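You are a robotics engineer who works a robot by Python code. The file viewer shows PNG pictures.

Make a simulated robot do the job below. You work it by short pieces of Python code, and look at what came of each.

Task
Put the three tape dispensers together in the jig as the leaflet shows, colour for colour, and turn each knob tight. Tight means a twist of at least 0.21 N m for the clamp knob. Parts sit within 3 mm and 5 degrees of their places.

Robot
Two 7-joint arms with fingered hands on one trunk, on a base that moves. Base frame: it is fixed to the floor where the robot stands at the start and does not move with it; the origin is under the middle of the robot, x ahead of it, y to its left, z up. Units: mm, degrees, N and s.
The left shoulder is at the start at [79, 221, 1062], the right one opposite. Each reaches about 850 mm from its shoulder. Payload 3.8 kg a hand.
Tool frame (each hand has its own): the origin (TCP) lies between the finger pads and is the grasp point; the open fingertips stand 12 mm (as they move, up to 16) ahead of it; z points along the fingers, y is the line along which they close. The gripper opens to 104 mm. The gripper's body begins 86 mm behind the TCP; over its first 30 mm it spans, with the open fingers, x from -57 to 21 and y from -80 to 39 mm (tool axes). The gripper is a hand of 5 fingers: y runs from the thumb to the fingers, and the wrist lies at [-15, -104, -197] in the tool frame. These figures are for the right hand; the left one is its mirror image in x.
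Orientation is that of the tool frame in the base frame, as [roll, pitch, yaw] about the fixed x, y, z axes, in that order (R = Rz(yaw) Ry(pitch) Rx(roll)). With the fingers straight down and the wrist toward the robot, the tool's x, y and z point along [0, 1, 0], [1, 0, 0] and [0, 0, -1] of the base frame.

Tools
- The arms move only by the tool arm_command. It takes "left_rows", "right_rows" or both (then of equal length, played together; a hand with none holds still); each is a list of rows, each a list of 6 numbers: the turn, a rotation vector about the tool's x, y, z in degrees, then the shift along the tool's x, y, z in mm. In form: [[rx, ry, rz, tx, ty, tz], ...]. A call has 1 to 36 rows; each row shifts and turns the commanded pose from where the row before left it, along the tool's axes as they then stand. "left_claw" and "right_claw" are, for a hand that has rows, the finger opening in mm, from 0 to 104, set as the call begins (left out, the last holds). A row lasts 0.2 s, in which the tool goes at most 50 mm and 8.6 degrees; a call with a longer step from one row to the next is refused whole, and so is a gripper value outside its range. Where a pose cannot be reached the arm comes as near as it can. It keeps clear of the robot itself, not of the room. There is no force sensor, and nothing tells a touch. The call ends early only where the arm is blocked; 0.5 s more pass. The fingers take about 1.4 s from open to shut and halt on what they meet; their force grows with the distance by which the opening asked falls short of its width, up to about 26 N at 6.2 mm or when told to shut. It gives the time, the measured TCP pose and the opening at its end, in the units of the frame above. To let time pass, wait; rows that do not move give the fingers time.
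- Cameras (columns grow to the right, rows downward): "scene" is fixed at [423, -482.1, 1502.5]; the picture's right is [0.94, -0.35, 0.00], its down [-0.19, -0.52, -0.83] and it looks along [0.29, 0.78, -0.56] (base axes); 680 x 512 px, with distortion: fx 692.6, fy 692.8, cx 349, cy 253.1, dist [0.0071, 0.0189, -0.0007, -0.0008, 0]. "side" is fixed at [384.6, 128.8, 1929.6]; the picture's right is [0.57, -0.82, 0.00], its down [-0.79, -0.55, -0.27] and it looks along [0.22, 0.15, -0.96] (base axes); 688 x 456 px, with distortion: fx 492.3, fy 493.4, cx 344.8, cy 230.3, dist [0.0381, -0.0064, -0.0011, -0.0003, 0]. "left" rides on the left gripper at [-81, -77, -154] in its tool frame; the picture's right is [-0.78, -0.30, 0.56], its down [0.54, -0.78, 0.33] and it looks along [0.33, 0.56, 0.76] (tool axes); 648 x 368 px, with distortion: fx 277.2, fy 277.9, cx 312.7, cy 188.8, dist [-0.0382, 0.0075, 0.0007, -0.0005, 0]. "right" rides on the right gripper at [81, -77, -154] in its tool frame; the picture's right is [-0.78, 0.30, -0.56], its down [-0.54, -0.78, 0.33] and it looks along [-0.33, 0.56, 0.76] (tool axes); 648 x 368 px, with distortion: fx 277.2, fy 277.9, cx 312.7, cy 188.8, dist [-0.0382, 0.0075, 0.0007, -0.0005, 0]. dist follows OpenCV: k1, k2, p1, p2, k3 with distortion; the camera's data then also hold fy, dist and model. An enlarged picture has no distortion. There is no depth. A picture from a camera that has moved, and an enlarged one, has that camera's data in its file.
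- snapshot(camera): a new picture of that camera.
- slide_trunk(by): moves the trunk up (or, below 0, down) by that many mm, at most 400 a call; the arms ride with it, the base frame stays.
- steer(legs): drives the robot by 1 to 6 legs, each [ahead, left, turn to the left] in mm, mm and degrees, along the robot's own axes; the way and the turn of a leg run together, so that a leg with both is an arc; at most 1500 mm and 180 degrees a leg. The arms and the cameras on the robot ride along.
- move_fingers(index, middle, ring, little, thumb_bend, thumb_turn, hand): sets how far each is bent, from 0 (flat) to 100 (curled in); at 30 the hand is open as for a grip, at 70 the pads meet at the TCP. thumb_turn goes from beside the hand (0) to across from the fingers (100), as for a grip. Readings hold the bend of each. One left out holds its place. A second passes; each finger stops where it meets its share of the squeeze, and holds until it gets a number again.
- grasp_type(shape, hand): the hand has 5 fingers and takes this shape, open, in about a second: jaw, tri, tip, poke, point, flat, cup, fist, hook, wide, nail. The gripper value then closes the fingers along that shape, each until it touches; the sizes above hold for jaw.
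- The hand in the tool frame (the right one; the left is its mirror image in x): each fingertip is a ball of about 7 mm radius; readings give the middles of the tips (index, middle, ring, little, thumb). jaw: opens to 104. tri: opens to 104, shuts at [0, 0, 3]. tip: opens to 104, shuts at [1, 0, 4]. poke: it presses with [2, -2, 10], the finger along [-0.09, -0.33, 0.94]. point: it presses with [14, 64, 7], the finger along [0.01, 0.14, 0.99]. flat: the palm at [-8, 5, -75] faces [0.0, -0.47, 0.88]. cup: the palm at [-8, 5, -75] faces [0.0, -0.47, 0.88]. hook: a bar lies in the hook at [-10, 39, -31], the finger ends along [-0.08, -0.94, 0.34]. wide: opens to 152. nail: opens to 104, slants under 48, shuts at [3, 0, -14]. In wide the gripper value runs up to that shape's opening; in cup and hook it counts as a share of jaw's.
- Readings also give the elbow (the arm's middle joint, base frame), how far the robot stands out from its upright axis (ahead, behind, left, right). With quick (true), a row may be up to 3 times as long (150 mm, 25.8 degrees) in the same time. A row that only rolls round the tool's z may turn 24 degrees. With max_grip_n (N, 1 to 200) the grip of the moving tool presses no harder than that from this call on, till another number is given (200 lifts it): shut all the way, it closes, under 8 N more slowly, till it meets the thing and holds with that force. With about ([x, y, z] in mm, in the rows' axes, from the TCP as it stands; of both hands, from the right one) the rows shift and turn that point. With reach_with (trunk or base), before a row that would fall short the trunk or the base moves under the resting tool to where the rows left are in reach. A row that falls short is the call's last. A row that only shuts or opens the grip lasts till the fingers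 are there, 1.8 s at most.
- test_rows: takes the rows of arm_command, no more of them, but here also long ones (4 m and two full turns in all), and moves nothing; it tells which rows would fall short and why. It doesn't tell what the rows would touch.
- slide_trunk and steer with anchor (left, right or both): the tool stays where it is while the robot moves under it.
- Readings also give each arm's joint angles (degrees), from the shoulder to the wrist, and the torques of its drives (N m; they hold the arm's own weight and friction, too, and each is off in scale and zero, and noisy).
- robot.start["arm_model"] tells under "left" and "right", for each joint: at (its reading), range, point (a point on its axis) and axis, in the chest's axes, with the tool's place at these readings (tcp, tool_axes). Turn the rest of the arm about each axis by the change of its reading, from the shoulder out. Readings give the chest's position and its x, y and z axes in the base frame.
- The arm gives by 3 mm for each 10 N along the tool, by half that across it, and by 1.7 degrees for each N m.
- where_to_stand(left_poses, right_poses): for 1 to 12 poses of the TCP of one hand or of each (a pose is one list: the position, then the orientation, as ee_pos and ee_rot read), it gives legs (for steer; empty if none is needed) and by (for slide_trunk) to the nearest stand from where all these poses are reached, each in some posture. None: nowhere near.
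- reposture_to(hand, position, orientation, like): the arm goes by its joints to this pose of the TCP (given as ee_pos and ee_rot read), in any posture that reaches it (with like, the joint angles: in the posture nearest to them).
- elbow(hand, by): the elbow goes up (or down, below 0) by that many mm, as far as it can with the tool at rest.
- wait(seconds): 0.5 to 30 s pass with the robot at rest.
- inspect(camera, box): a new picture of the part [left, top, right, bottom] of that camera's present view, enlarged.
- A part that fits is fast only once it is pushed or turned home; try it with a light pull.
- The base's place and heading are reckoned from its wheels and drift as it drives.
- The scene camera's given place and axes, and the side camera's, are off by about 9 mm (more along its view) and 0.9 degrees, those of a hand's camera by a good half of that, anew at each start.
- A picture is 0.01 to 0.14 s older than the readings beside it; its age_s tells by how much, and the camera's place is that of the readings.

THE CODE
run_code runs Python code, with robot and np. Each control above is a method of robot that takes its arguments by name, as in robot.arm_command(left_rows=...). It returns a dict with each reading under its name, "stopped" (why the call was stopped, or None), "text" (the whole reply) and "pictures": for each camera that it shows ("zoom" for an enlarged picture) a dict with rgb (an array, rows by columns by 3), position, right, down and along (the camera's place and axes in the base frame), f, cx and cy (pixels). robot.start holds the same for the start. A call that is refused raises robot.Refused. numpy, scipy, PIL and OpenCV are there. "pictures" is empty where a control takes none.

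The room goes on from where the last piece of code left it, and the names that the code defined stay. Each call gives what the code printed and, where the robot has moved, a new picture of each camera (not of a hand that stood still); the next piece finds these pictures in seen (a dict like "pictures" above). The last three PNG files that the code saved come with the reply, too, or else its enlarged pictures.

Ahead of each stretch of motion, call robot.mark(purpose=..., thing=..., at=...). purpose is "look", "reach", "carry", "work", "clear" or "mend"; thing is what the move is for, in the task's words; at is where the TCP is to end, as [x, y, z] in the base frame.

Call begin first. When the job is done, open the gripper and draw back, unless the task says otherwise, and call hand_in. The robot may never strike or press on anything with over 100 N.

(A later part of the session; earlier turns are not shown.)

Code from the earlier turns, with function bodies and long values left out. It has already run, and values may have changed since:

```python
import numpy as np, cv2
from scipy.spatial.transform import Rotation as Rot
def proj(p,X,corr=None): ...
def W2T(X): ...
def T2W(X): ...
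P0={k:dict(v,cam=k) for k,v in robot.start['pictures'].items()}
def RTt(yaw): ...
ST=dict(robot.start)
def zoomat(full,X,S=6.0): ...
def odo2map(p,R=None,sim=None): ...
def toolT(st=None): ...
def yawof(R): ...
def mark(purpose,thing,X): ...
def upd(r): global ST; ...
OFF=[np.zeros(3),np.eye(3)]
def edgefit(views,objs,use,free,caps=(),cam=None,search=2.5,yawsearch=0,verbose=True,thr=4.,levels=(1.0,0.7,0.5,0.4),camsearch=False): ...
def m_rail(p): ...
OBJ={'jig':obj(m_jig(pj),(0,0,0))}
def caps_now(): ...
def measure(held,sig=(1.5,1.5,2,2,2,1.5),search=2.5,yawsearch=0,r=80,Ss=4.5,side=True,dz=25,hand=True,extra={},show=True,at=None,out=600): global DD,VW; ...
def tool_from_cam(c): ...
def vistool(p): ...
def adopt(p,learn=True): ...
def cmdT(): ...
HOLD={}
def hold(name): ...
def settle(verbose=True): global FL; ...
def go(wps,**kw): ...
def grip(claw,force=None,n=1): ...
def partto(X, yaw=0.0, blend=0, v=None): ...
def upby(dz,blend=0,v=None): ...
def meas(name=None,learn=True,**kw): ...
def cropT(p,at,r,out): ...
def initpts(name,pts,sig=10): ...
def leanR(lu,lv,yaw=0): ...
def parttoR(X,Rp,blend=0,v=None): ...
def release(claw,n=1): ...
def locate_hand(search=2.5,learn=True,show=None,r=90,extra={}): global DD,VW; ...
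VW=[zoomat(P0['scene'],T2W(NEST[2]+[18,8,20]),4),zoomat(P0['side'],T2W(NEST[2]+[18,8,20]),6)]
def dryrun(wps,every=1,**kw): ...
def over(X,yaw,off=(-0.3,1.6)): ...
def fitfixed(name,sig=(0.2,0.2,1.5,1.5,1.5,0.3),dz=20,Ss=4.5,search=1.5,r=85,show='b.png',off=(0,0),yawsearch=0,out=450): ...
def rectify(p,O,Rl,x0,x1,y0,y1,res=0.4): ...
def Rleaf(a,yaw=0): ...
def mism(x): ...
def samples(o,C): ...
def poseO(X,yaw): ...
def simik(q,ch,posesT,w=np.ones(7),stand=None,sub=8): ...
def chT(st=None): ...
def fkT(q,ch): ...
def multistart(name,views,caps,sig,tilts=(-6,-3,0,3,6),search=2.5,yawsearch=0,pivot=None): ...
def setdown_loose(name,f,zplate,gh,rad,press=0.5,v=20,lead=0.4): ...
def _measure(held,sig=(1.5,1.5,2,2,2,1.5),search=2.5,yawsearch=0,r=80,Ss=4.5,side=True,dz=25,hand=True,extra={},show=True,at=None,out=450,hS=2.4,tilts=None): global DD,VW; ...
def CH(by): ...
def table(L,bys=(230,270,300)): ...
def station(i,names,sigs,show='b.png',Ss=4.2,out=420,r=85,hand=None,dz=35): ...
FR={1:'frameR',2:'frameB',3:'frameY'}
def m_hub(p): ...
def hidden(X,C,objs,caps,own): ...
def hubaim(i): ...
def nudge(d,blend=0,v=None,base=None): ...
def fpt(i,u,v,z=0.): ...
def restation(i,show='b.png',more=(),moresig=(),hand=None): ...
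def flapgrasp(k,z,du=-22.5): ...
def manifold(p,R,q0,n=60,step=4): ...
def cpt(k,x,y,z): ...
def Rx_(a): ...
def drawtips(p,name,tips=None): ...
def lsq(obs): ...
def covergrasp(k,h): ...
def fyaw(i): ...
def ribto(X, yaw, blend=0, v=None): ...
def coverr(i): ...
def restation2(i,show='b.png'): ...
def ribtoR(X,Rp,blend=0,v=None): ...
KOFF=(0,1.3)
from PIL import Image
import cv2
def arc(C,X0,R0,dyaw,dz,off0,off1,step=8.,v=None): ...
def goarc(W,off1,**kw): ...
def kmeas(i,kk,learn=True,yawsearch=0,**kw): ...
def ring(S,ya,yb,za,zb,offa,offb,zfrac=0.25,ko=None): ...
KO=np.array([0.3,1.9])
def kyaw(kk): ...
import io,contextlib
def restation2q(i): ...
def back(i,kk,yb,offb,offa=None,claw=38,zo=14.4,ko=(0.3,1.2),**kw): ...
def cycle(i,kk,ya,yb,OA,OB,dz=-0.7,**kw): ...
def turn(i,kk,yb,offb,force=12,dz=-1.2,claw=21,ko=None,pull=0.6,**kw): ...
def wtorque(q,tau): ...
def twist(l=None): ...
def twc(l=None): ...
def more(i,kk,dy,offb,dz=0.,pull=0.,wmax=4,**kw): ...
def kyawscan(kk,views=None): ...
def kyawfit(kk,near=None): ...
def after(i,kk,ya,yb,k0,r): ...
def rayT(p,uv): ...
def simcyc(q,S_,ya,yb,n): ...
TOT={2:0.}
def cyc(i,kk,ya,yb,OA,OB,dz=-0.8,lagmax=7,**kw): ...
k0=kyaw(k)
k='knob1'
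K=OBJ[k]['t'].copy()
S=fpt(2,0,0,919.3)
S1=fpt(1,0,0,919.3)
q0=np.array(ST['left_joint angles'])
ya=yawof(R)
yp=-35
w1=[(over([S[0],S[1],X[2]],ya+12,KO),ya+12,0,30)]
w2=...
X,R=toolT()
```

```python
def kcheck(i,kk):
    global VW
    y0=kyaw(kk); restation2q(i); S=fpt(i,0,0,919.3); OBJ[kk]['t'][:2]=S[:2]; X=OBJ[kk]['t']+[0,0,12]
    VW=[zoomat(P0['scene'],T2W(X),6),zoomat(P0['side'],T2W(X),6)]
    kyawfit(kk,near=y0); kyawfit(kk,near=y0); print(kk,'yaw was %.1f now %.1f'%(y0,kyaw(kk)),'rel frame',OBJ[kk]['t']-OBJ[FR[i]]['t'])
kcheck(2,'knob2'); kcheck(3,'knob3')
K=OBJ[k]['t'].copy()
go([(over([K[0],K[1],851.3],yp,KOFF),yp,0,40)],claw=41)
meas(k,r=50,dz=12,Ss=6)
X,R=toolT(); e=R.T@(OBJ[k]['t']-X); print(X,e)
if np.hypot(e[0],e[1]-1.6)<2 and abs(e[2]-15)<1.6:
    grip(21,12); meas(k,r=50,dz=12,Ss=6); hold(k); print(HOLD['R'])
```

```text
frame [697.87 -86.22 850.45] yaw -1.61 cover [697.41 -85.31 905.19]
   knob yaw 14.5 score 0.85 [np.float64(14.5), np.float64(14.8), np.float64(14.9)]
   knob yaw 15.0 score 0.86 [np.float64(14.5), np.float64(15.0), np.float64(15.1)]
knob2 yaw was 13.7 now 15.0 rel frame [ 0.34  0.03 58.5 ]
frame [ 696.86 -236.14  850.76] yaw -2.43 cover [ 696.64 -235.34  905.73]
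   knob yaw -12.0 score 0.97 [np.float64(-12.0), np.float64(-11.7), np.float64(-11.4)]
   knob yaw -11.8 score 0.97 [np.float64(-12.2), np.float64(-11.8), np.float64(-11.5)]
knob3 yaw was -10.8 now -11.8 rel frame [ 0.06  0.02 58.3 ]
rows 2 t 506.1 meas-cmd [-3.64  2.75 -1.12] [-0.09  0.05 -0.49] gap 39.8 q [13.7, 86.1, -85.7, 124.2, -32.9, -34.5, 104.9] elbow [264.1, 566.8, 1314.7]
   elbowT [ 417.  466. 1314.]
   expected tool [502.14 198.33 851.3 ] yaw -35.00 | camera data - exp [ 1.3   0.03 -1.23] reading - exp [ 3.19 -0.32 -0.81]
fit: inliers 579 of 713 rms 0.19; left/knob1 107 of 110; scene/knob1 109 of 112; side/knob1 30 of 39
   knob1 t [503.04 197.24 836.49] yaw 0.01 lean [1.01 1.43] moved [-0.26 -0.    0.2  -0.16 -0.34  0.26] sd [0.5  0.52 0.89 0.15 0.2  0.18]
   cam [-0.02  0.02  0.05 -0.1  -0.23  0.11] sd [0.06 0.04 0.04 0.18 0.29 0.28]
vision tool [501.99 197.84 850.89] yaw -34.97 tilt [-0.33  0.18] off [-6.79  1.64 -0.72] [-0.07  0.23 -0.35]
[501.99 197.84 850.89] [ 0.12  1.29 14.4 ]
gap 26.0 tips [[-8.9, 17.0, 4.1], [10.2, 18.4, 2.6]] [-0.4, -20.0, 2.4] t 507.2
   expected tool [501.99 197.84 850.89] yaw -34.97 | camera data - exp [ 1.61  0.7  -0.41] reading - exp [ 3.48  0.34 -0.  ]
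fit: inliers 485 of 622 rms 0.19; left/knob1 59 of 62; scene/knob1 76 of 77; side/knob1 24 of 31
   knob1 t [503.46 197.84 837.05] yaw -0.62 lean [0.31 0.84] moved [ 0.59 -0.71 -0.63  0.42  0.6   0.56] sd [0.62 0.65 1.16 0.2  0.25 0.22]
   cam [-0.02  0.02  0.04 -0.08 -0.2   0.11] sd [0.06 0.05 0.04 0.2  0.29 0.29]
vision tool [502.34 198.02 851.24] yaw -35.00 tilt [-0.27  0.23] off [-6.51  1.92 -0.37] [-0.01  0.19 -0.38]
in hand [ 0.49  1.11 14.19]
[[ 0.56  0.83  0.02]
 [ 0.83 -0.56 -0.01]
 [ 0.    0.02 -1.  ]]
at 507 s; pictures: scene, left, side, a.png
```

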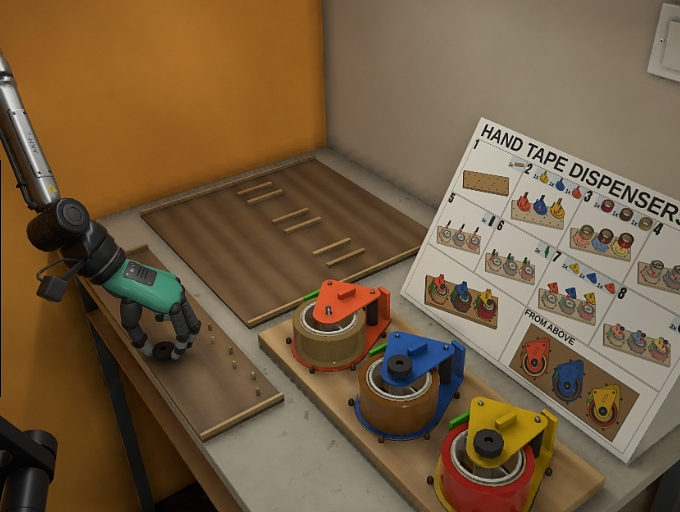

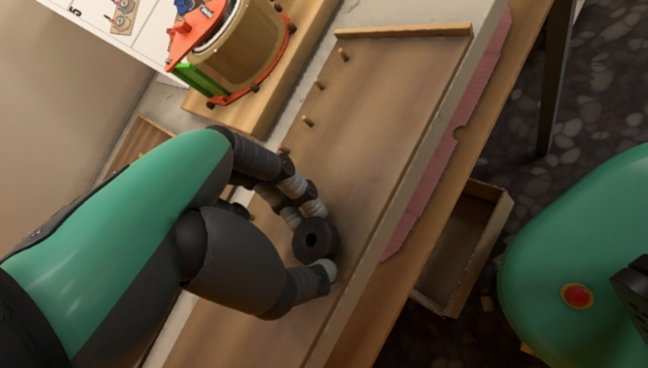

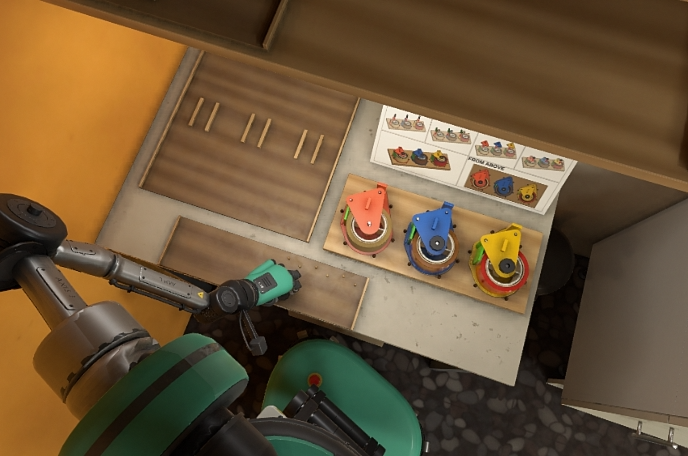

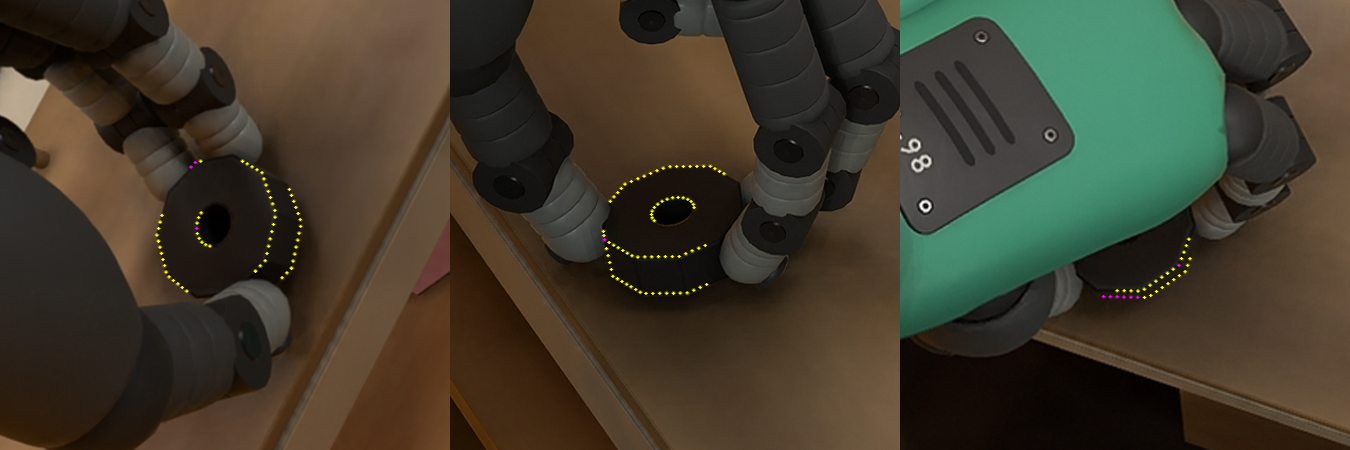

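```python
restation2q(1); S1=fpt(1,0,0,919.3); print(S1,fyaw(1))
OFF[0]=np.array([-6.2,-0.8,-0.2]); y0=18; OFF[1]=Rot.from_rotvec(np.radians([0,0.1,-0.33])).as_matrix()
tgt=over([S1[0],S1[1],942],y0,(0.4,1.2))
mark('carry','clamp knob',over([S1[0],S1[1],926],y0,(0.4,1.2)))
w=[upby(24,10,30),(np.array([580,160,925.]),-22,40,None),(np.array([668,85,958.]),y0-6,22,None),(tgt,y0,0,25)]
dryrun(w)
for o in simik(ST['left_joint angles'],chT(),[(a[0],RTt(a[1]) if np.ndim(a[1])==0 else a[1]) for a in w]): print(np.round(o[0]),np.round(o[1]),np.round(o[2:],1))
go(w)
M2=manifold(*toolT(),np.array(ST['left_joint angles']))
for m in M2[::3]: print(np.round(m[0]),np.round(m[1]),round(m[2]))
meas(k,r=50,dz=12,Ss=6); print(OBJ[k]['t']-S1)
```

```text
frame [695.62  62.72 850.4 ] yaw -0.01 cover [695.89  62.13 905.23]
[695.62  62.72 919.3 ] -0.011346828277460952
every row is in reach
[ 14.  90. -85. 130. -31. -35. 103.] [ 414.  470. 1332.] [   0.1   14.5 1317.8  469.6]
[ 23.  88. -76. 133.  -0. -44.  90.] [ 425.  464. 1326.] [   0.2   11.4 1325.9  469.4]
[ 35.  61. -67. 121.  18. -83.  97.] [ 482.  389. 1229.] [   0.3   11.5 1229.2  461.8]
[ 37.  52. -67. 111.  17. -86.  99.] [ 496.  352. 1204.] [   0.3   25.4 1204.5  379.7]
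rows 11 t 509.9 meas-cmd [-2.5  -0.27 -1.01] [ 0.22  0.13 -0.54] gap 23.7 q [39.8, 52.4, -69.9, 110.3, 18.2, -85.7, 100.2] elbow [379.6, 480.4, 1210.3]
   elbowT [ 503.  351. 1209.]
   expected tool [694.61  61.97 942.  ] yaw 18.00 | camera data - exp [ 0.09 -1.71 -1.98] reading - exp [ 3.7  -0.53 -0.81]
[ -1. -28.  11. 111. -41. -67.  22.] [ 265.   72. 1097.] -5
[ -3. -21.   6. 111. -37. -72.  27.] [ 272.  104. 1082.] 2
[ -3. -13.   2. 111. -34. -76.  33.] [ 282.  138. 1072.] 10
[ -3.  -5.  -3. 111. -29. -79.  39.] [ 296.  171. 1066.] 18
[ -3.   2.  -7. 111. -25. -82.  45.] [ 312.  203. 1065.] 25
[ -1.   9. -11. 111. -20. -85.  52.] [ 331.  233. 1068.] 30
[  0.  17. -16. 111. -15. -87.  58.] [ 351.  261. 1076.] 28
[  3.  23. -21. 111. -10. -88.  64.] [ 373.  285. 1087.] 27
[  6.  30. -27. 111.  -6. -89.  70.] [ 395.  306. 1102.] 26
[ 10.  36. -33. 111.  -1. -90.  76.] [ 416.  322. 1119.] 25
[ 15.  41. -39. 111.   4. -89.  82.] [ 436.  335. 1137.] 26
[ 20.  45. -46. 111.   8. -89.  87.] [ 455.  344. 1156.] 26
[ 26.  48. -54. 111.  12. -88.  92.] [ 472.  349. 1175.] 27
[ 33.  51. -62. 111.  15. -87.  97.] [ 487.  352. 1194.] 28
[ 40.  53. -70. 111.  18. -86. 101.] [ 500.  352. 1211.] 29
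[ 47.  54. -78. 111.  21. -85. 104.] [ 513.  351. 1228.] 30
[ 54.  55. -86. 111.  24. -83. 108.] [ 523.  348. 1245.] 32
[ 61.  55. -95. 111.  26. -81. 111.] [ 534.  344. 1262.] 33
[  68.   54. -103.  111.   29.  -80.  115.] [ 543.  338. 1279.] 33
[  75.   53. -111.  111.   31.  -78.  118.] [ 552.  330. 1297.] 33
[  82.   51. -120.  111.   34.  -75.  122.] [ 560.  320. 1315.] 27
[  89.   48. -128.  111.   37.  -73.  126.] [ 568.  308. 1335.] 19
[  95.   44. -135.  111.   39.  -70.  130.] [ 575.  292. 1356.] 12
[ 100.   40. -142.  111.   42.  -66.  135.] [ 580.  272. 1377.] 5
[ 105.   34. -149.  111.   45.  -62.  140.] [ 582.  248. 1398.] -2
fit: inliers 1448 of 1870 rms 0.18; left/knob1 66 of 83; scene/knob1 38 of 51
   knob1 t [697.01  62.09 926.91] yaw 51.93 lean [-0.21 -0.56] moved [ 1.24  0.61 -0.45  1.5  -0.69 -0.91] sd [0.61 1.12 1.29 0.32 0.37 0.41]
   cam [ 0.02  0.02  0.01  0.08 -0.09 -0.01] sd [0.04 0.03 0.02 0.12 0.17 0.12]
vision tool [695.96  61.13 940.84] yaw 17.89 tilt [-0.19  0.24] off [-4.67 -1.22 -1.36] [ 0.18  0.35 -0.44]
in hand [ 0.52  1.32 13.94]
[ 1.38 -0.63  7.61]
at 510 s; pictures: scene, left, side, a.png
```

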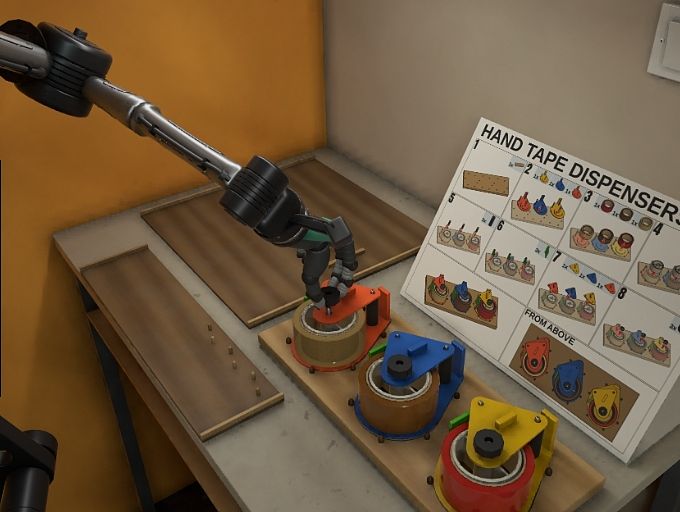

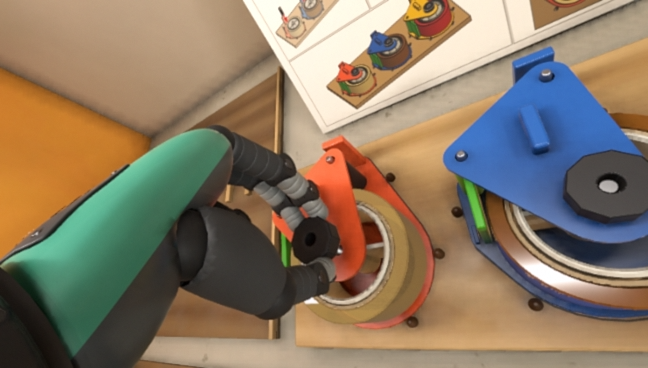

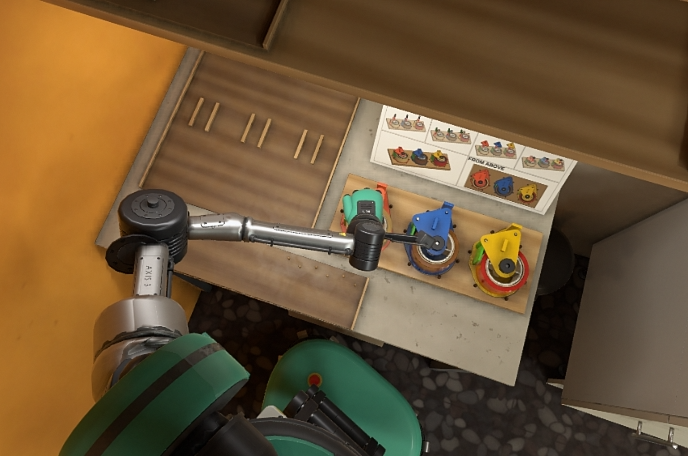

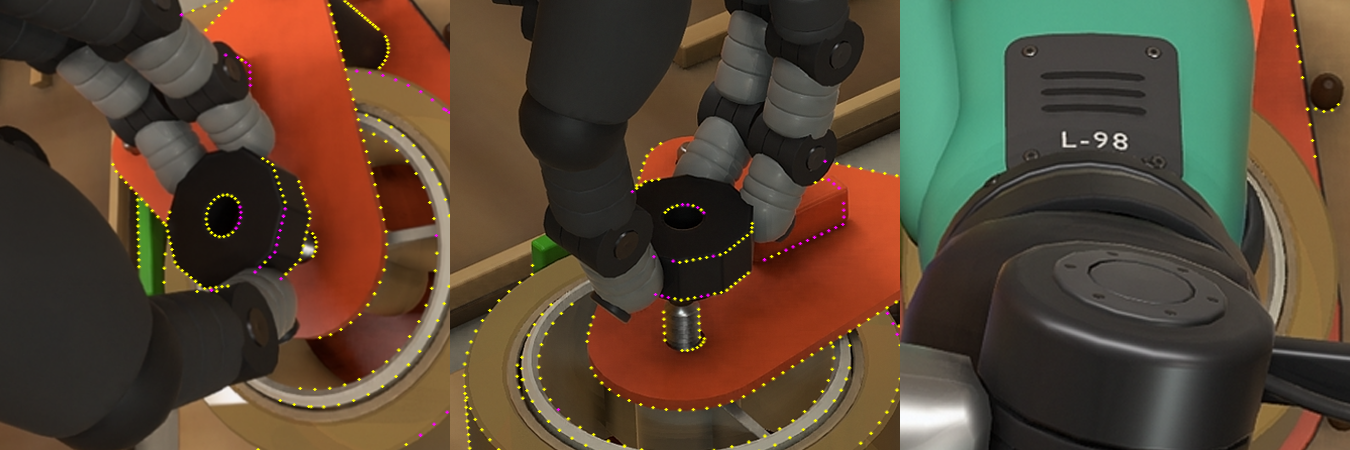

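```python
r=upd(robot.elbow(hand='left',by=-105)); print(r['left_joint angles'],W2T(odo2map(r['left_elbow'])),r['time_s'],r['trunk travel left (down, up)']); settle()
meas(k,r=50,dz=12,Ss=6,sig=(2,2,8,2,2,1.5),yawsearch=10); print(OBJ[k]['t']-S1)
```

```text
[8.3, 32.2, -29.7, 110.3, -3.4, -89.1, 73.1] [ 408.09  312.44 1111.19] 511.4 [-429.0, 28.0]
   expected tool [695.96  61.13 940.84] yaw 17.89 | camera data - exp [-1.96  0.42 -0.24] reading - exp [ 2.    0.2  -0.06]
fit: inliers 1451 of 1840 rms 0.18; left/knob1 73 of 76; scene/knob1 34 of 50
   knob1 t [696.4   61.35 926.69] yaw 53.04 lean [ 0.21 -0.74] moved [ 0.18  0.41  1.11 -0.61 -0.74 -0.22] sd [0.61 1.19 1.77 0.35 0.36 0.38]
   cam [ 0.03  0.02  0.01  0.09 -0.11  0.02] sd [0.04 0.03 0.02 0.12 0.17 0.12]
vision tool [695.41  61.09 940.66] yaw 17.76 tilt [-0.18  0.21] off [-5.18 -1.41 -1.54] [ 0.15  0.33 -0.57]
in hand [-0.12  1.04 13.97]
[ 0.77 -1.37  7.39]
at 511 s; pictures: scene, side, a.png
```

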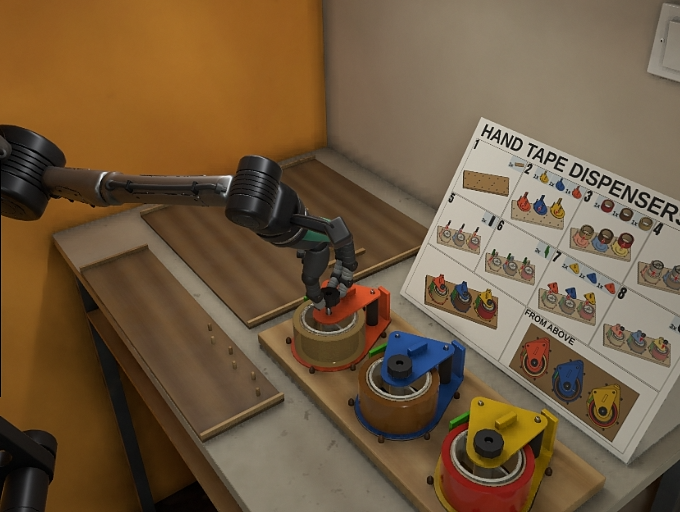

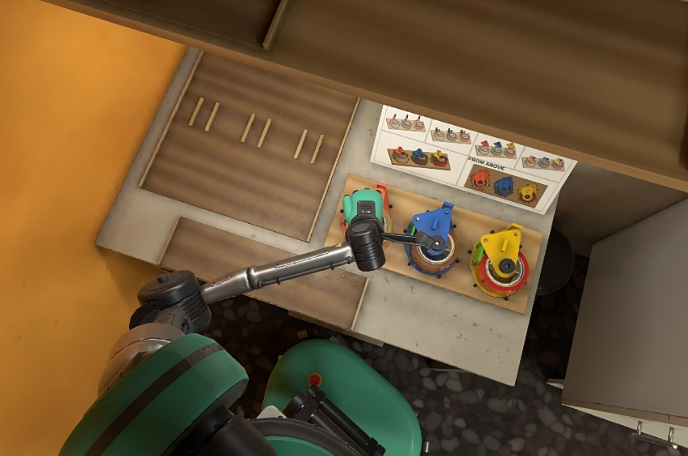

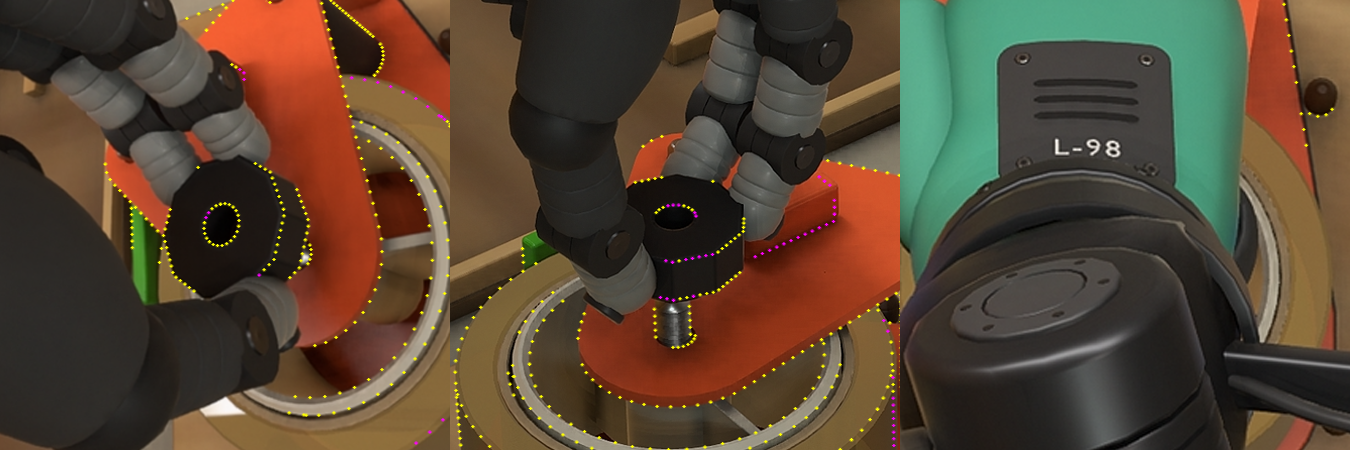

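```python
caps=caps_now(); o0=(OBJ[k]['t'].copy(),OBJ[k]['R'].copy()); best=[]
import re
for lu,lv,dy in [(0,0,0),(4,0,0),(-4,0,0),(0,4,0),(0,-4,0),(0,0,8),(0,0,-8),(3,3,0),(-3,3,0),(3,-3,0),(-3,-3,0)]:
    Rn=leanR(lu,lv,53+dy); c=o0[0]+o0[1]@np.array([0,0,10.]); OBJ[k]['R']=Rn; OBJ[k]['t']=c-Rn@np.array([0,0,10.]); b=io.StringIO()
    with contextlib.redirect_stdout(b):
        edgefit(VW,OBJ,list(OBJ),{k:(6,6,10,2,2,2)},caps,cam=None,search=0); b.truncate(0); b.seek(0); edgefit(VW,OBJ,list(OBJ),{k:(6,6,10,2,2,2)},caps,cam=None,search=0)
    m=re.findall(k+r' (\d+) of (\d+)',b.getvalue().split('\n')[0]); sc=sum(int(a) for a,_ in m)/sum(int(a) for _,a in m)
    print(lu,lv,dy,m,'%.2f'%sc,np.round(OBJ[k]['t']-S1,2),np.round(OBJ[k]['R'][:2,2]*57.3,1),round(kyaw(k),1)); best.append((sc,OBJ[k]['t'].copy(),OBJ[k]['R'].copy()))
_,OBJ[k]['t'],OBJ[k]['R']=max(best,key=lambda a:a[0])
im=zoomat(P0['scene'],T2W(OBJ[k]['t']+[0,0,6]),12); a=(255*(im['rgb']/255.)**0.6).astype(np.uint8).copy()
H=OBJ[k]['prims'][0]['H']
for z in (4.5,15.05):
    for h in H:
        p=proj(im,T2W(OBJ[k]['t']+OBJ[k]['R']@np.r_[h,z])); cv2.circle(a,(int(p[0]),int(p[1])),2,(0,255,0),-1)
Image.fromarray(a).save('a.png')
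```

```text
0 0 0 [('72', '77'), ('32', '49')] 0.83 [ 0.61 -1.43  7.47] [ 0.9 -0.7] 53.4
4 0 0 [('73', '77'), ('32', '49')] 0.83 [ 0.56 -1.43  7.47] [ 1.1 -0.7] 53.4
-4 0 0 [('60', '76'), ('42', '49')] 0.82 [ 1.06 -1.12  7.16] [-1.3 -1.4] 52.7
0 4 0 [('73', '77'), ('33', '51')] 0.83 [ 0.59 -1.47  7.5 ] [ 1.  -0.6] 53.3
0 -4 0 [('60', '76'), ('42', '49')] 0.82 [ 1.02 -1.11  7.15] [-1.1 -1.4] 52.7
0 0 8 [('72', '77'), ('32', '49')] 0.83 [ 0.6  -1.43  7.46] [ 0.9 -0.7] 53.4
0 0 -8 [('73', '77'), ('32', '49')] 0.83 [ 0.61 -1.43  7.46] [ 0.9 -0.7] 53.4
3 3 0 [('72', '77'), ('32', '49')] 0.83 [ 0.53 -1.46  7.49] [ 1.2 -0.7] 53.5
-3 3 0 [('73', '77'), ('33', '51')] 0.83 [ 0.61 -1.46  7.5 ] [ 0.9 -0.7] 53.3
3 -3 0 [('72', '77'), ('32', '49')] 0.83 [ 0.58 -1.43  7.46] [ 1.  -0.7] 53.5
-3 -3 0 [('60', '76'), ('42', '49')] 0.82 [ 1.05 -1.11  7.15] [-1.3 -1.4] 52.7
at 511 s; pictures: a.png
```

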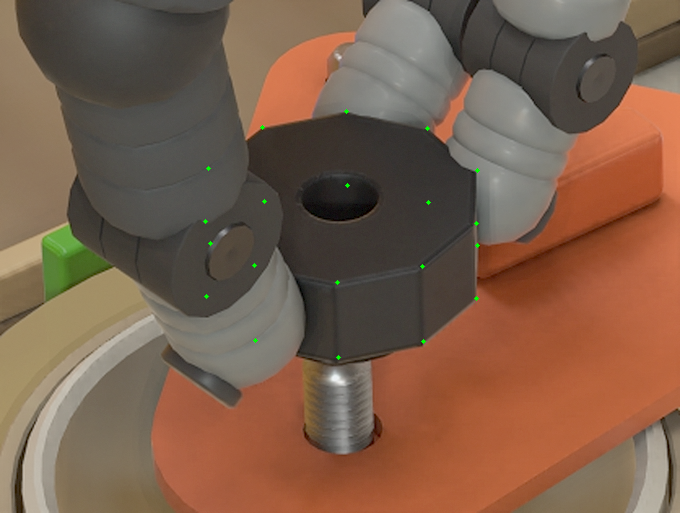

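```python
hold(k)
go([nudge([-0.6,0.8,-3.5],0,10)])
meas(k,r=50,dz=12,Ss=6); d=OBJ[k]['t']-S1; print(d)
if np.hypot(d[0],d[1])<1.3:
    c=-0.9*d[:2]; dz=(912.7-1.0)-OBJ[k]['t'][2]
    go([nudge([c[0],c[1],-1.8],1,4),nudge([c[0],c[1],dz],0,3.5)])
    meas(k,r=50,dz=12,Ss=6); print(OBJ[k]['t']-S1, ST['left_joint torques'])
```

```text
in hand [-0.12  0.82 13.89]
rows 1 t 512.0 meas-cmd [-3.3   0.03 -1.51] [ 0.06  0.02 -0.54] gap 23.7 q [8.0, 32.3, -29.9, 110.0, -3.6, -88.5, 73.4] elbow [294.6, 417.1, 1109.0]
   elbowT [ 404.  314. 1108.]
   expected tool [694.81  61.89 937.16] yaw 17.76 | camera data - exp [-0.16  0.83 -0.35] reading - exp [2.21 0.85 0.03]
fit: inliers 1425 of 1832 rms 0.18; left/knob1 70 of 74; scene/knob1 36 of 49
   knob1 t [695.84  62.2  923.23] yaw 53.43 lean [ 1.1  -0.84] moved [ 0.16 -0.   -0.01  0.25  0.11 -0.04] sd [0.61 1.06 1.32 0.33 0.37 0.39]
   cam [ 0.03  0.02  0.01  0.07 -0.13 -0.  ] sd [0.04 0.03 0.02 0.12 0.17 0.12]
vision tool [695.05  61.95 937.16] yaw 17.78 tilt [-0.1   0.23] off [-4.96 -1.29 -1.54] [ 0.2   0.26 -0.55]
in hand [-0.06  0.83 13.93]
[ 0.21 -0.52  3.93]
rows 4 t 513.2 meas-cmd [-2.39 -0.87 -0.29] [ 0.06  0.02 -0.54] gap 23.1 q [7.5, 32.1, -30.1, 108.6, -4.1, -86.9, 73.9] elbow [294.2, 416.4, 1109.5]
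   elbowT [ 403.  313. 1109.]
   expected tool [694.86  62.42 925.63] yaw 17.78 | camera data - exp [-0.41  0.56  1.1 ] reading - exp [ 2.59 -0.32  1.25]
fit: inliers 1385 of 1796 rms 0.21; left/knob1 61 of 74; scene/knob1 47 of 51
   knob1 t [695.73  62.78 912.94] yaw 52.88 lean [ 0.43 -0.71] moved [-0.14 -0.67 -0.54  0.09  0.12  1.24] sd [0.62 0.99 1.44 0.31 0.38 0.4 ]
   cam [ 0.03  0.02  0.01  0.07 -0.1   0.02] sd [0.05 0.03 0.02 0.12 0.16 0.12]
vision tool [695.28  62.29 926.24] yaw 17.80 tilt [0.03 0.15] off [-4.52 -1.3  -0.94] [ 0.16  0.12 -0.53]
in hand [ 0.3   0.56 13.3 ]
[ 0.11  0.07 -6.36] [7.98, 3.36, 4.32, 5.49, -0.81, -0.2, 0.03]
at 513 s; pictures: scene, left, side, a.png
```

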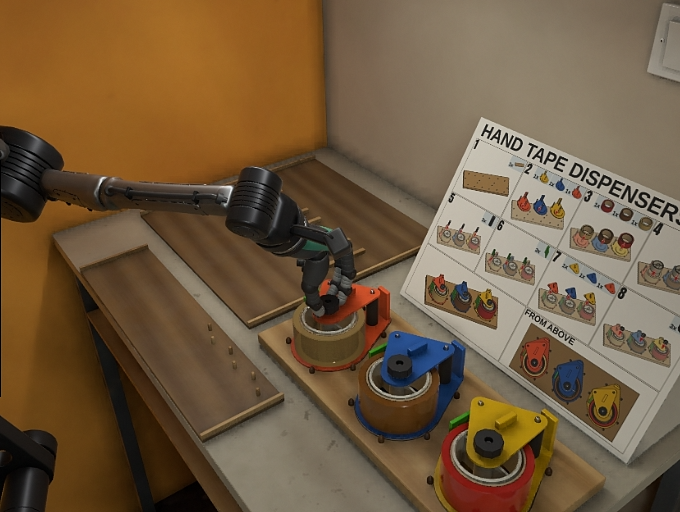

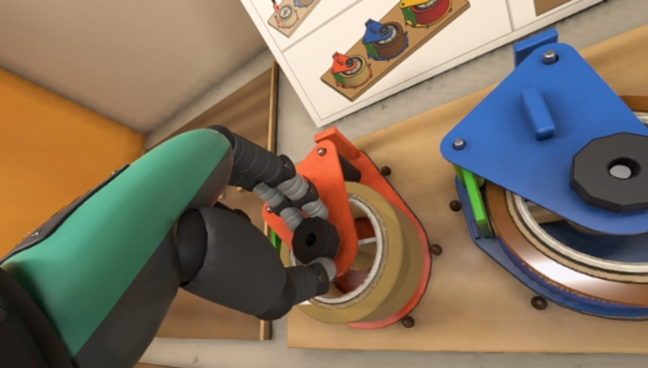

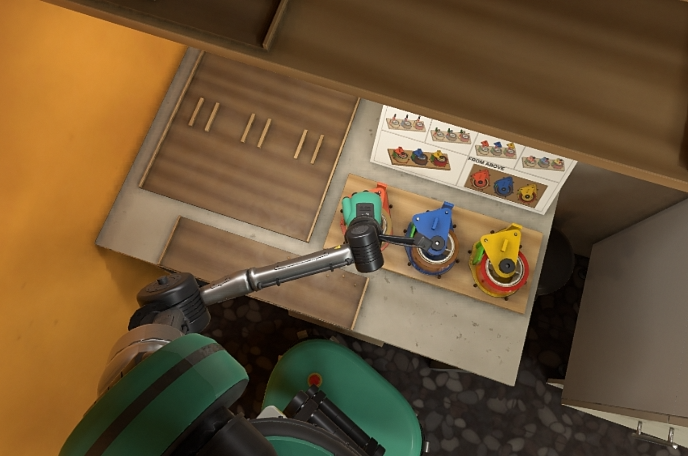

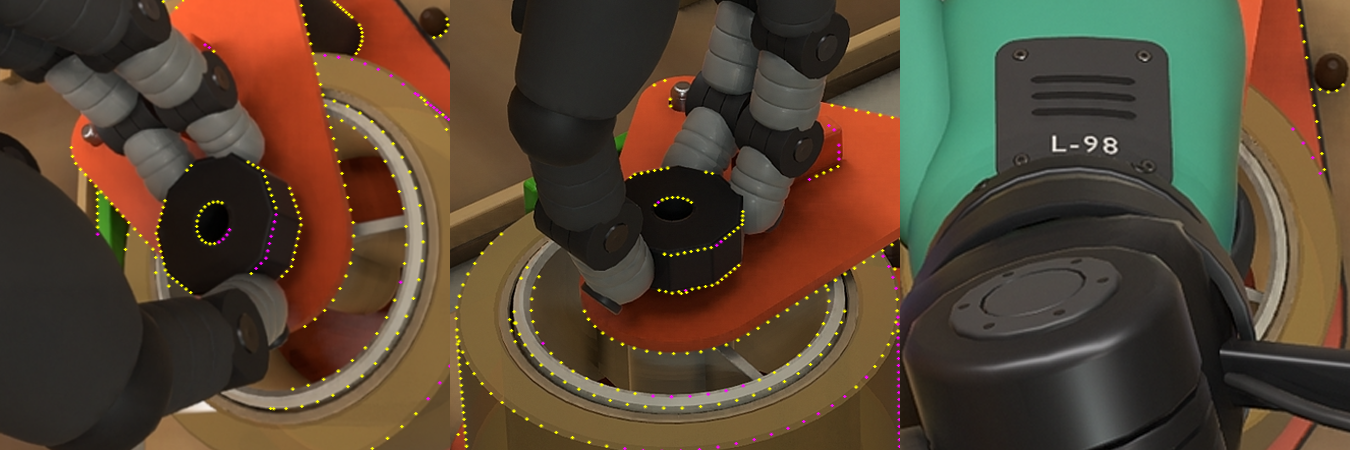

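```python
HOLD.clear(); restation2q(1); kmeas(1,k); kyawfit(k,near=kyaw(k))
TOT[1]=0.
S=fpt(1,0,0,919.3)
dryrun([(over([S[0],S[1],925],y,KO),y) for y in np.linspace(18,-152,12)])
mark('work','clamp knob',over([S[0],S[1],923],-131,KO))
OB=np.array([-5.2,0.8,-0.9])
k0=kyaw(k); turn(1,k,-131,OB,dz=-1.6,pre=0,pull=0.4,ko=(0.3,0.9))
TOT[1]+=(k0-kyaw(k))%360; print('total',TOT[1],'twist',twist())
```

```text
frame [695.74  63.21 850.47] yaw -0.14 cover [696.06  62.71 905.25]
fit: inliers 1410 of 1795 rms 0.18; left/knob1 60 of 79; scene/knob1 50 of 53
   knob1 t [695.91  63.12 912.84] yaw 51.96 lean [ 0.3 -0.2] moved [ 0.2   0.31 -0.92  0.17 -0.09 -0.1 ] sd [0.53 0.78 1.51 0.24 0.3  0.33]
   cam [ 0.03  0.02  0.01  0.08 -0.12  0.02] sd [0.05 0.03 0.02 0.11 0.16 0.12]
vision tool [695.36  62.45 926.68] yaw 17.77 tilt [-0.09  0.16] off [-4.49 -1.12 -0.49] [ 0.13  0.24 -0.56]
knob-stud [ 0.17 -0.09 -6.46] z 912.84 in tool [ 0.43  0.74 13.84]
   knob yaw 51.4 score 0.83 [np.float64(51.2), np.float64(51.4), np.float64(52.0)]
every row is in reach
rows 20 t 517.7 meas-cmd [-2.52  0.47 -0.5 ] [-0.17 -0.18 -0.47] gap 23.8 q [38.8, 43.2, -47.6, 70.6, 93.8, -83.3, -97.6] elbow [396.0, 448.0, 1195.5]
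   expected tool [696.47  63.99 925.08] yaw -131.00 | camera data - exp [ 1.12 -1.5   0.11] reading - exp [ 2.48 -1.08  0.4 ]
   torques [13.13, 4.53, 6.47, 3.53, 0.61, 0.31, -0.01] elbowT [ 510.  315. 1195.]
frame [696.66  62.94 850.44] yaw -1.06 cover [696.46  62.01 905.51]
fit: inliers 1187 of 1423 rms 0.16; left/knob1 80 of 81; scene/knob1 14 of 15; side/knob1 26 of 26
   knob1 t [696.64  63.08 912.04] yaw -96.14 lean [-0.1  -0.13] moved [ 0.13 -0.1   1.24 -0.02  0.14 -0.81] sd [0.69 0.7  1.37 0.19 0.23 0.24]
   cam [-0.04  0.01  0.02  0.    0.15  0.05] sd [0.06 0.07 0.06 0.25 0.23 0.22]
vision tool [697.27  63.9  925.19] yaw -130.62 tilt [ 0.15 -0.43] off [-4.4   0.95 -0.8 ] [-0.24 -0.03 -0.18]
knob-stud [-0.02  0.14 -7.26] z 912.04 in tool [-0.04  0.98 13.15]
   knob yaw -95.5 score 0.98 [np.float64(-96.1), np.float64(-95.8), np.float64(-95.5)]
turned: hand -148.4 knob -146.9 tips [[-9.2, 19.0, 3.5], [7.8, 19.2, 4.3]] [-0.2, -20.1, 2.7]
total 146.90794286631245 twist -0.027019050167454463
at 518 s; pictures: scene, left, side, a.png
```

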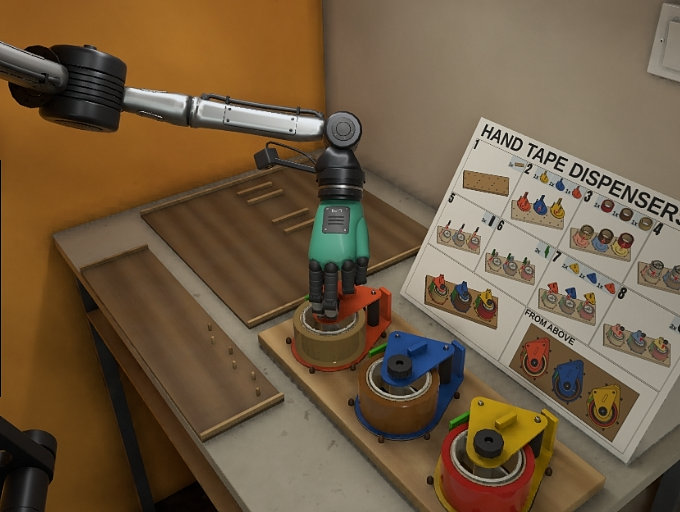

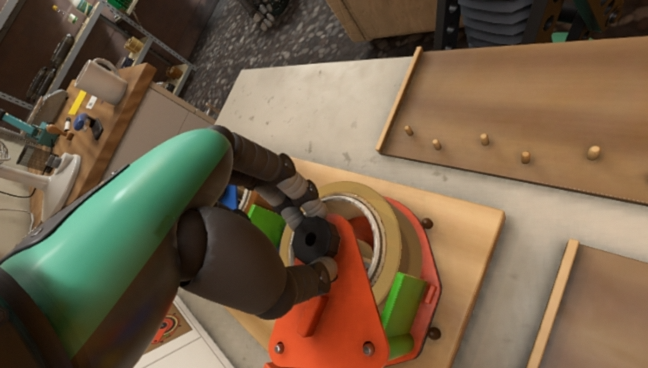

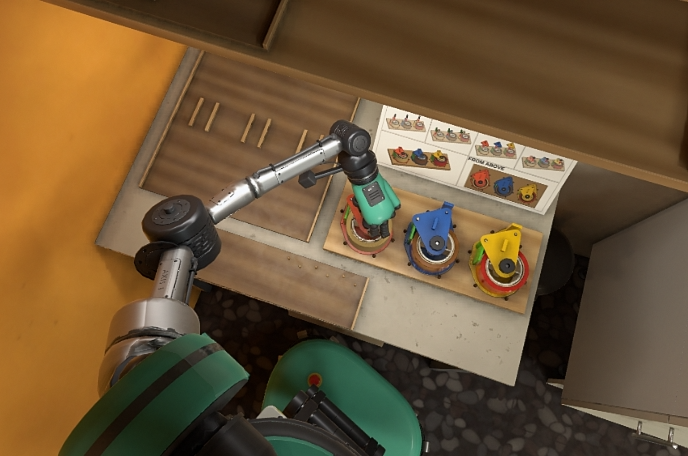

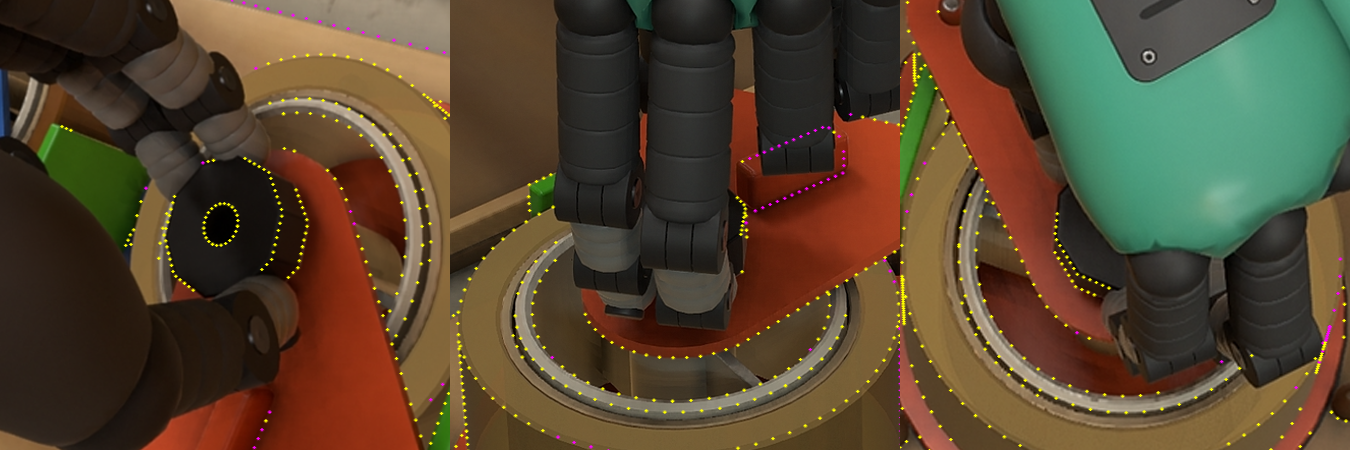

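```python
OA=np.array([-5.4,-0.7,-0.7]); OB=np.array([-4.5,1.1,-0.8])
for n in range(3):
    if not cyc(1,k,-7,-131,OA,OB,ko=(0.2,1.5)): break
```

```text
t 522 back: knob z 912.11 slip 1.6 in tool [-0.2  0.9 14.7] off [-5.2 -0.3  0.2] q [  7.  45. -33. 112.   9. -69.  59.]
   turn: total 265 lag 4.3 knob z 911.69 twist -0.02 yawlag -0.55 in tool [-0.8  1.8 14.4] off [-4.   1.3 -0.8] frame [-0.9  0.1  0.1] yaw -1.66
t 532 back: knob z 911.64 slip -0.6 in tool [ 0.2  0.2 15. ] off [-4.3 -0.3  0.4] q [  8.  46. -34. 112.   9. -69.  61.]
   turn: total 389 lag 1.4 knob z 911.18 twist 0.02 yawlag -0.11 in tool [-0.6 -0.1 14.6] off [-4.   0.9 -0.9] frame [0.4 1.2 0.1] yaw -2.28
t 541 back: knob z 911.33 slip 1.2 in tool [-0.1  0.4 14.5] off [-4.9 -0.1  0.1] q [  8.  47. -35. 112.  10. -68.  62.]
   turn: total 508 lag 4.7 knob z 910.75 twist 0.09 yawlag -0.72 in tool [ 0.7  1.5 13.9] off [-4.4  1.5 -1.2] frame [0.4 0.5 0.1] yaw -1.61
at 546 s; pictures: scene, side, a.png
```

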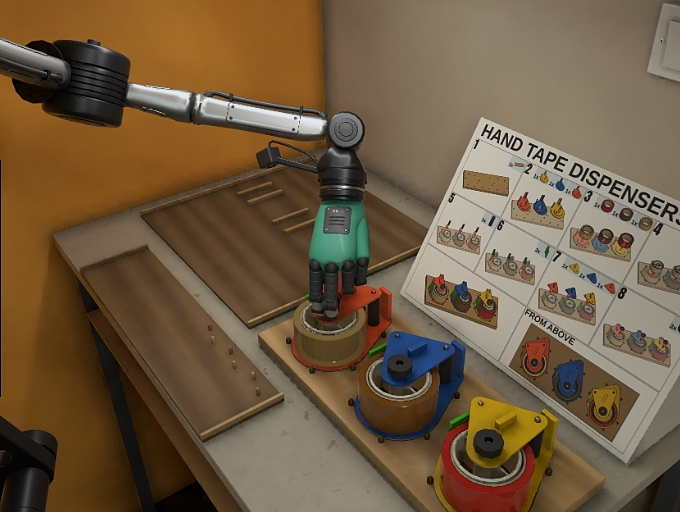

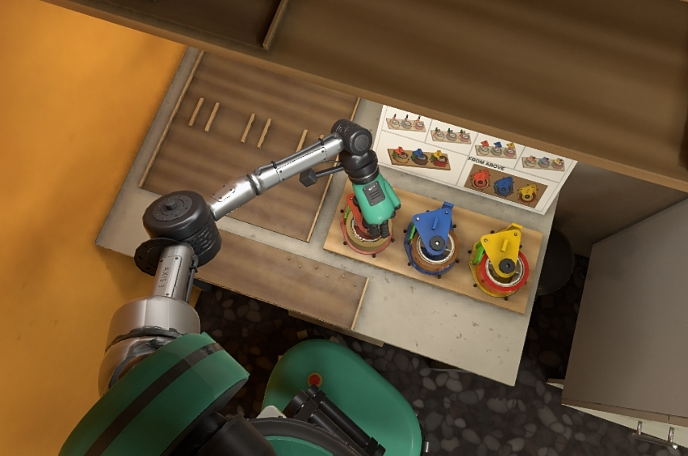

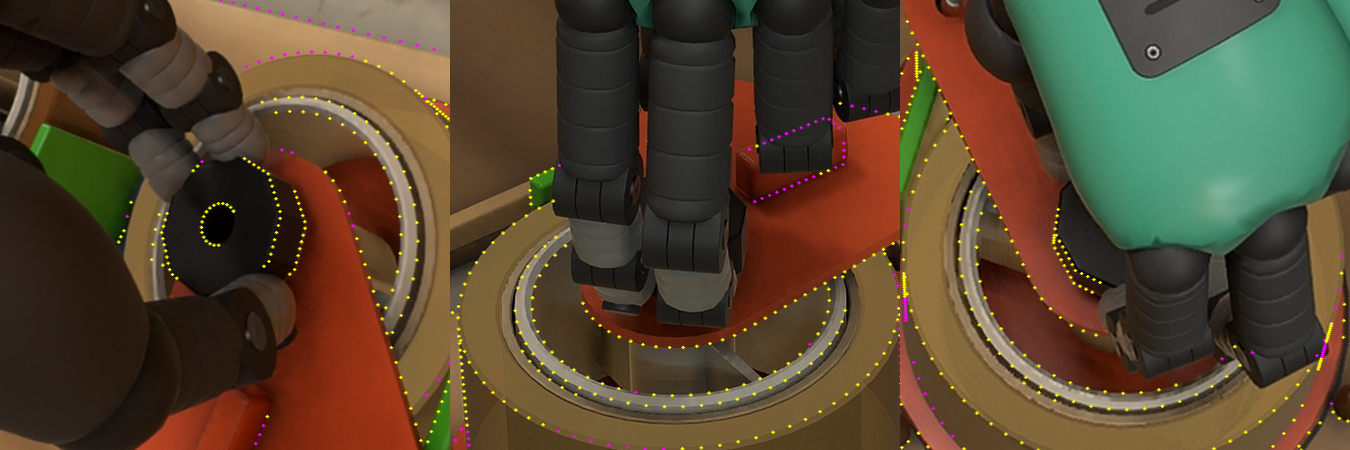

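```python
OA=np.array([-4.8,-0.3,0.2]); OB=np.array([-4.2,1.2,-0.9])
for n in range(4):
    if not cyc(1,k,-7,-133,OA,OB,ko=(0.2,1.5)): break
```

```text
t 551 back: knob z 910.88 slip -0.9 in tool [ 0.   1.3 13.6] off [-5.  -0.1 -0. ] q [ 10.  48. -37. 112.  11. -69.  63.]
   turn: total 629 lag 6.4 knob z 910.40 twist -0.01 yawlag -0.12 in tool [-0.9  2.5 13.7] off [-3.6  1.6 -0.4] frame [-1.   0.1  0.1] yaw -1.69
t 560 back: knob z 910.35 slip -0.8 in tool [ 0.9  1.5 13.9] off [-4.7 -0.8  0.2] q [ 12.  50. -40. 112.  12. -68.  64.]
   turn: total 754 lag 1.5 knob z 910.06 twist 0.04 yawlag -0.23 in tool [-0.1  2.  13.4] off [-3.7  1.2 -1. ] frame [-0.8 -0.1  0.1] yaw -1.38
t 571 back: knob z 910.00 slip 0.1 in tool [ 0.9  1.1 14.2] off [-4.6 -1.   0.5] q [ 12.  50. -41. 112.  11. -68.  66.]
   turn: total 874 lag 5.0 knob z 909.67 twist 0.09 yawlag 0.06 in tool [ 1.7  1.8 15.1] off [-4.1  1.1  0.4] frame [-0.9 -0.8  0.1] yaw -1.10
t 581 back: knob z 909.61 slip 0.1 in tool [ 2.1  1.9 13.1] off [-4.5 -2.1 -0.7] q [ 15.  51. -44. 111.  12. -67.  67.]
   turn: total 999 lag 0.7 knob z 909.08 twist 0.11 yawlag 0.01 in tool [ 2.2  1.4 12.5] off [-3.9  1.5 -1.2] frame [ 0.9 -0.8  0.1] yaw -0.02
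at 585 s; pictures: scene, side, a.png
```

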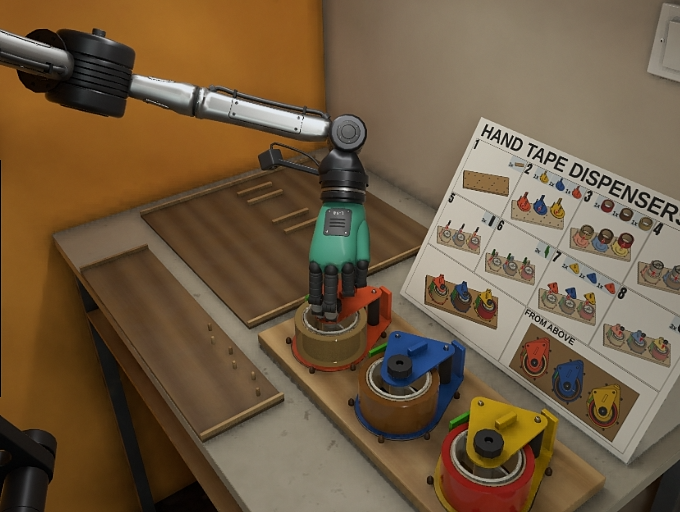

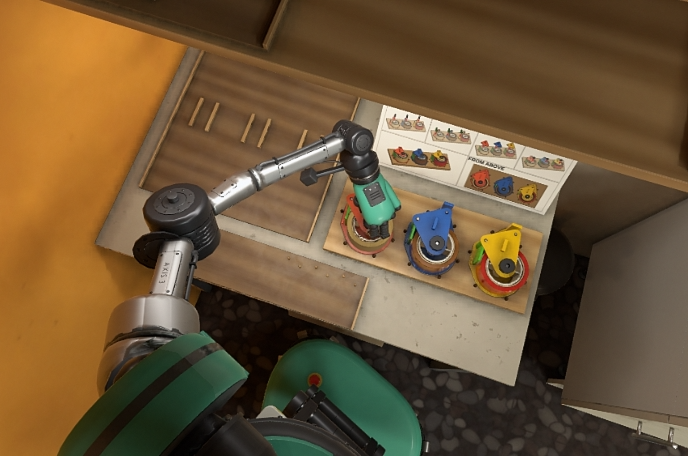

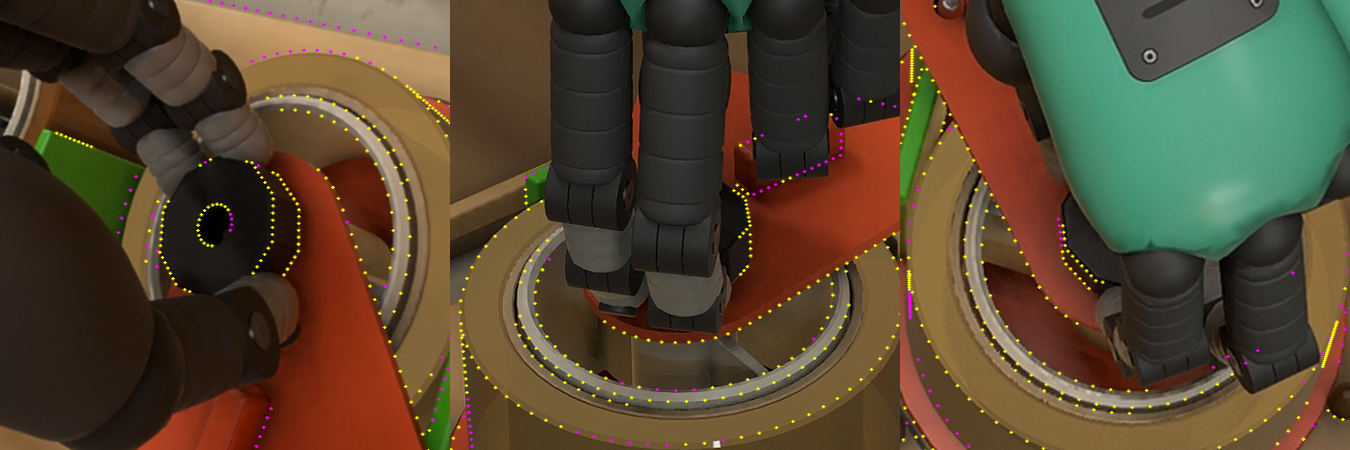

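```python
OA=np.array([-4.6,-1.2,0.0]); OB=np.array([-4.0,1.5,-0.7])
cyc(1,k,-7,-152,OA,OB,dz=-0.7,force=26,claw=18,pull=0.4,ko=(0.3,1.7))
print(ST['left_joint torques'],ST['left_fingertips'])
kyawscan(k)
```

```text
t 590 back: knob z 909.19 slip -0.7 in tool [ 1.2  1.8 13.5] off [-5.2 -2.5 -0.3] q [ 17.  52. -46. 111.  13. -67.  69.]
   turn: total 1118 lag 25.6 knob z 908.61 twist 0.33 yawlag 0.32 in tool [-2.7  1.  13.9] off [-3.4 -0.1 -0.2] frame [0.  0.3 0. ] yaw 0.21 LAG
[14.32, 2.53, 5.88, 3.08, 0.58, -0.48, -0.23] [[-9.2, 18.8, 3.6], [8.9, 14.8, 3.2], [25.1, -5.4, -66.2], [36.0, -6.6, -70.1], [-3.5, -20.0, 3.7]]
-15 ->12.1 fit: inliers 1026 of 1379 rms 0.16; left/knob1 81 of 83; scene/knob1 27 of 30; side/knob1 23 of 23
-9 ->12.7 fit: inliers 1016 of 1368 rms 0.16; left/knob1 82 of 83; scene/knob1 21 of 24; side/knob1 18 of 18
-3 ->12.8 fit: inliers 1013 of 1366 rms 0.16; left/knob1 81 of 82; scene/knob1 20 of 24; side/knob1 17 of 17
3 ->12.9 fit: inliers 1013 of 1366 rms 0.16; left/knob1 81 of 82; scene/knob1 20 of 24; side/knob1 17 of 17
9 ->13.0 fit: inliers 1013 of 1366 rms 0.16; left/knob1 81 of 82; scene/knob1 20 of 24; side/knob1 17 of 17
15 ->16.5 fit: inliers 1004 of 1374 rms 0.17; left/knob1 72 of 81; scene/knob1 20 of 25; side/knob1 17 of 25
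at 595 s; pictures: scene, left, side, a.png
```

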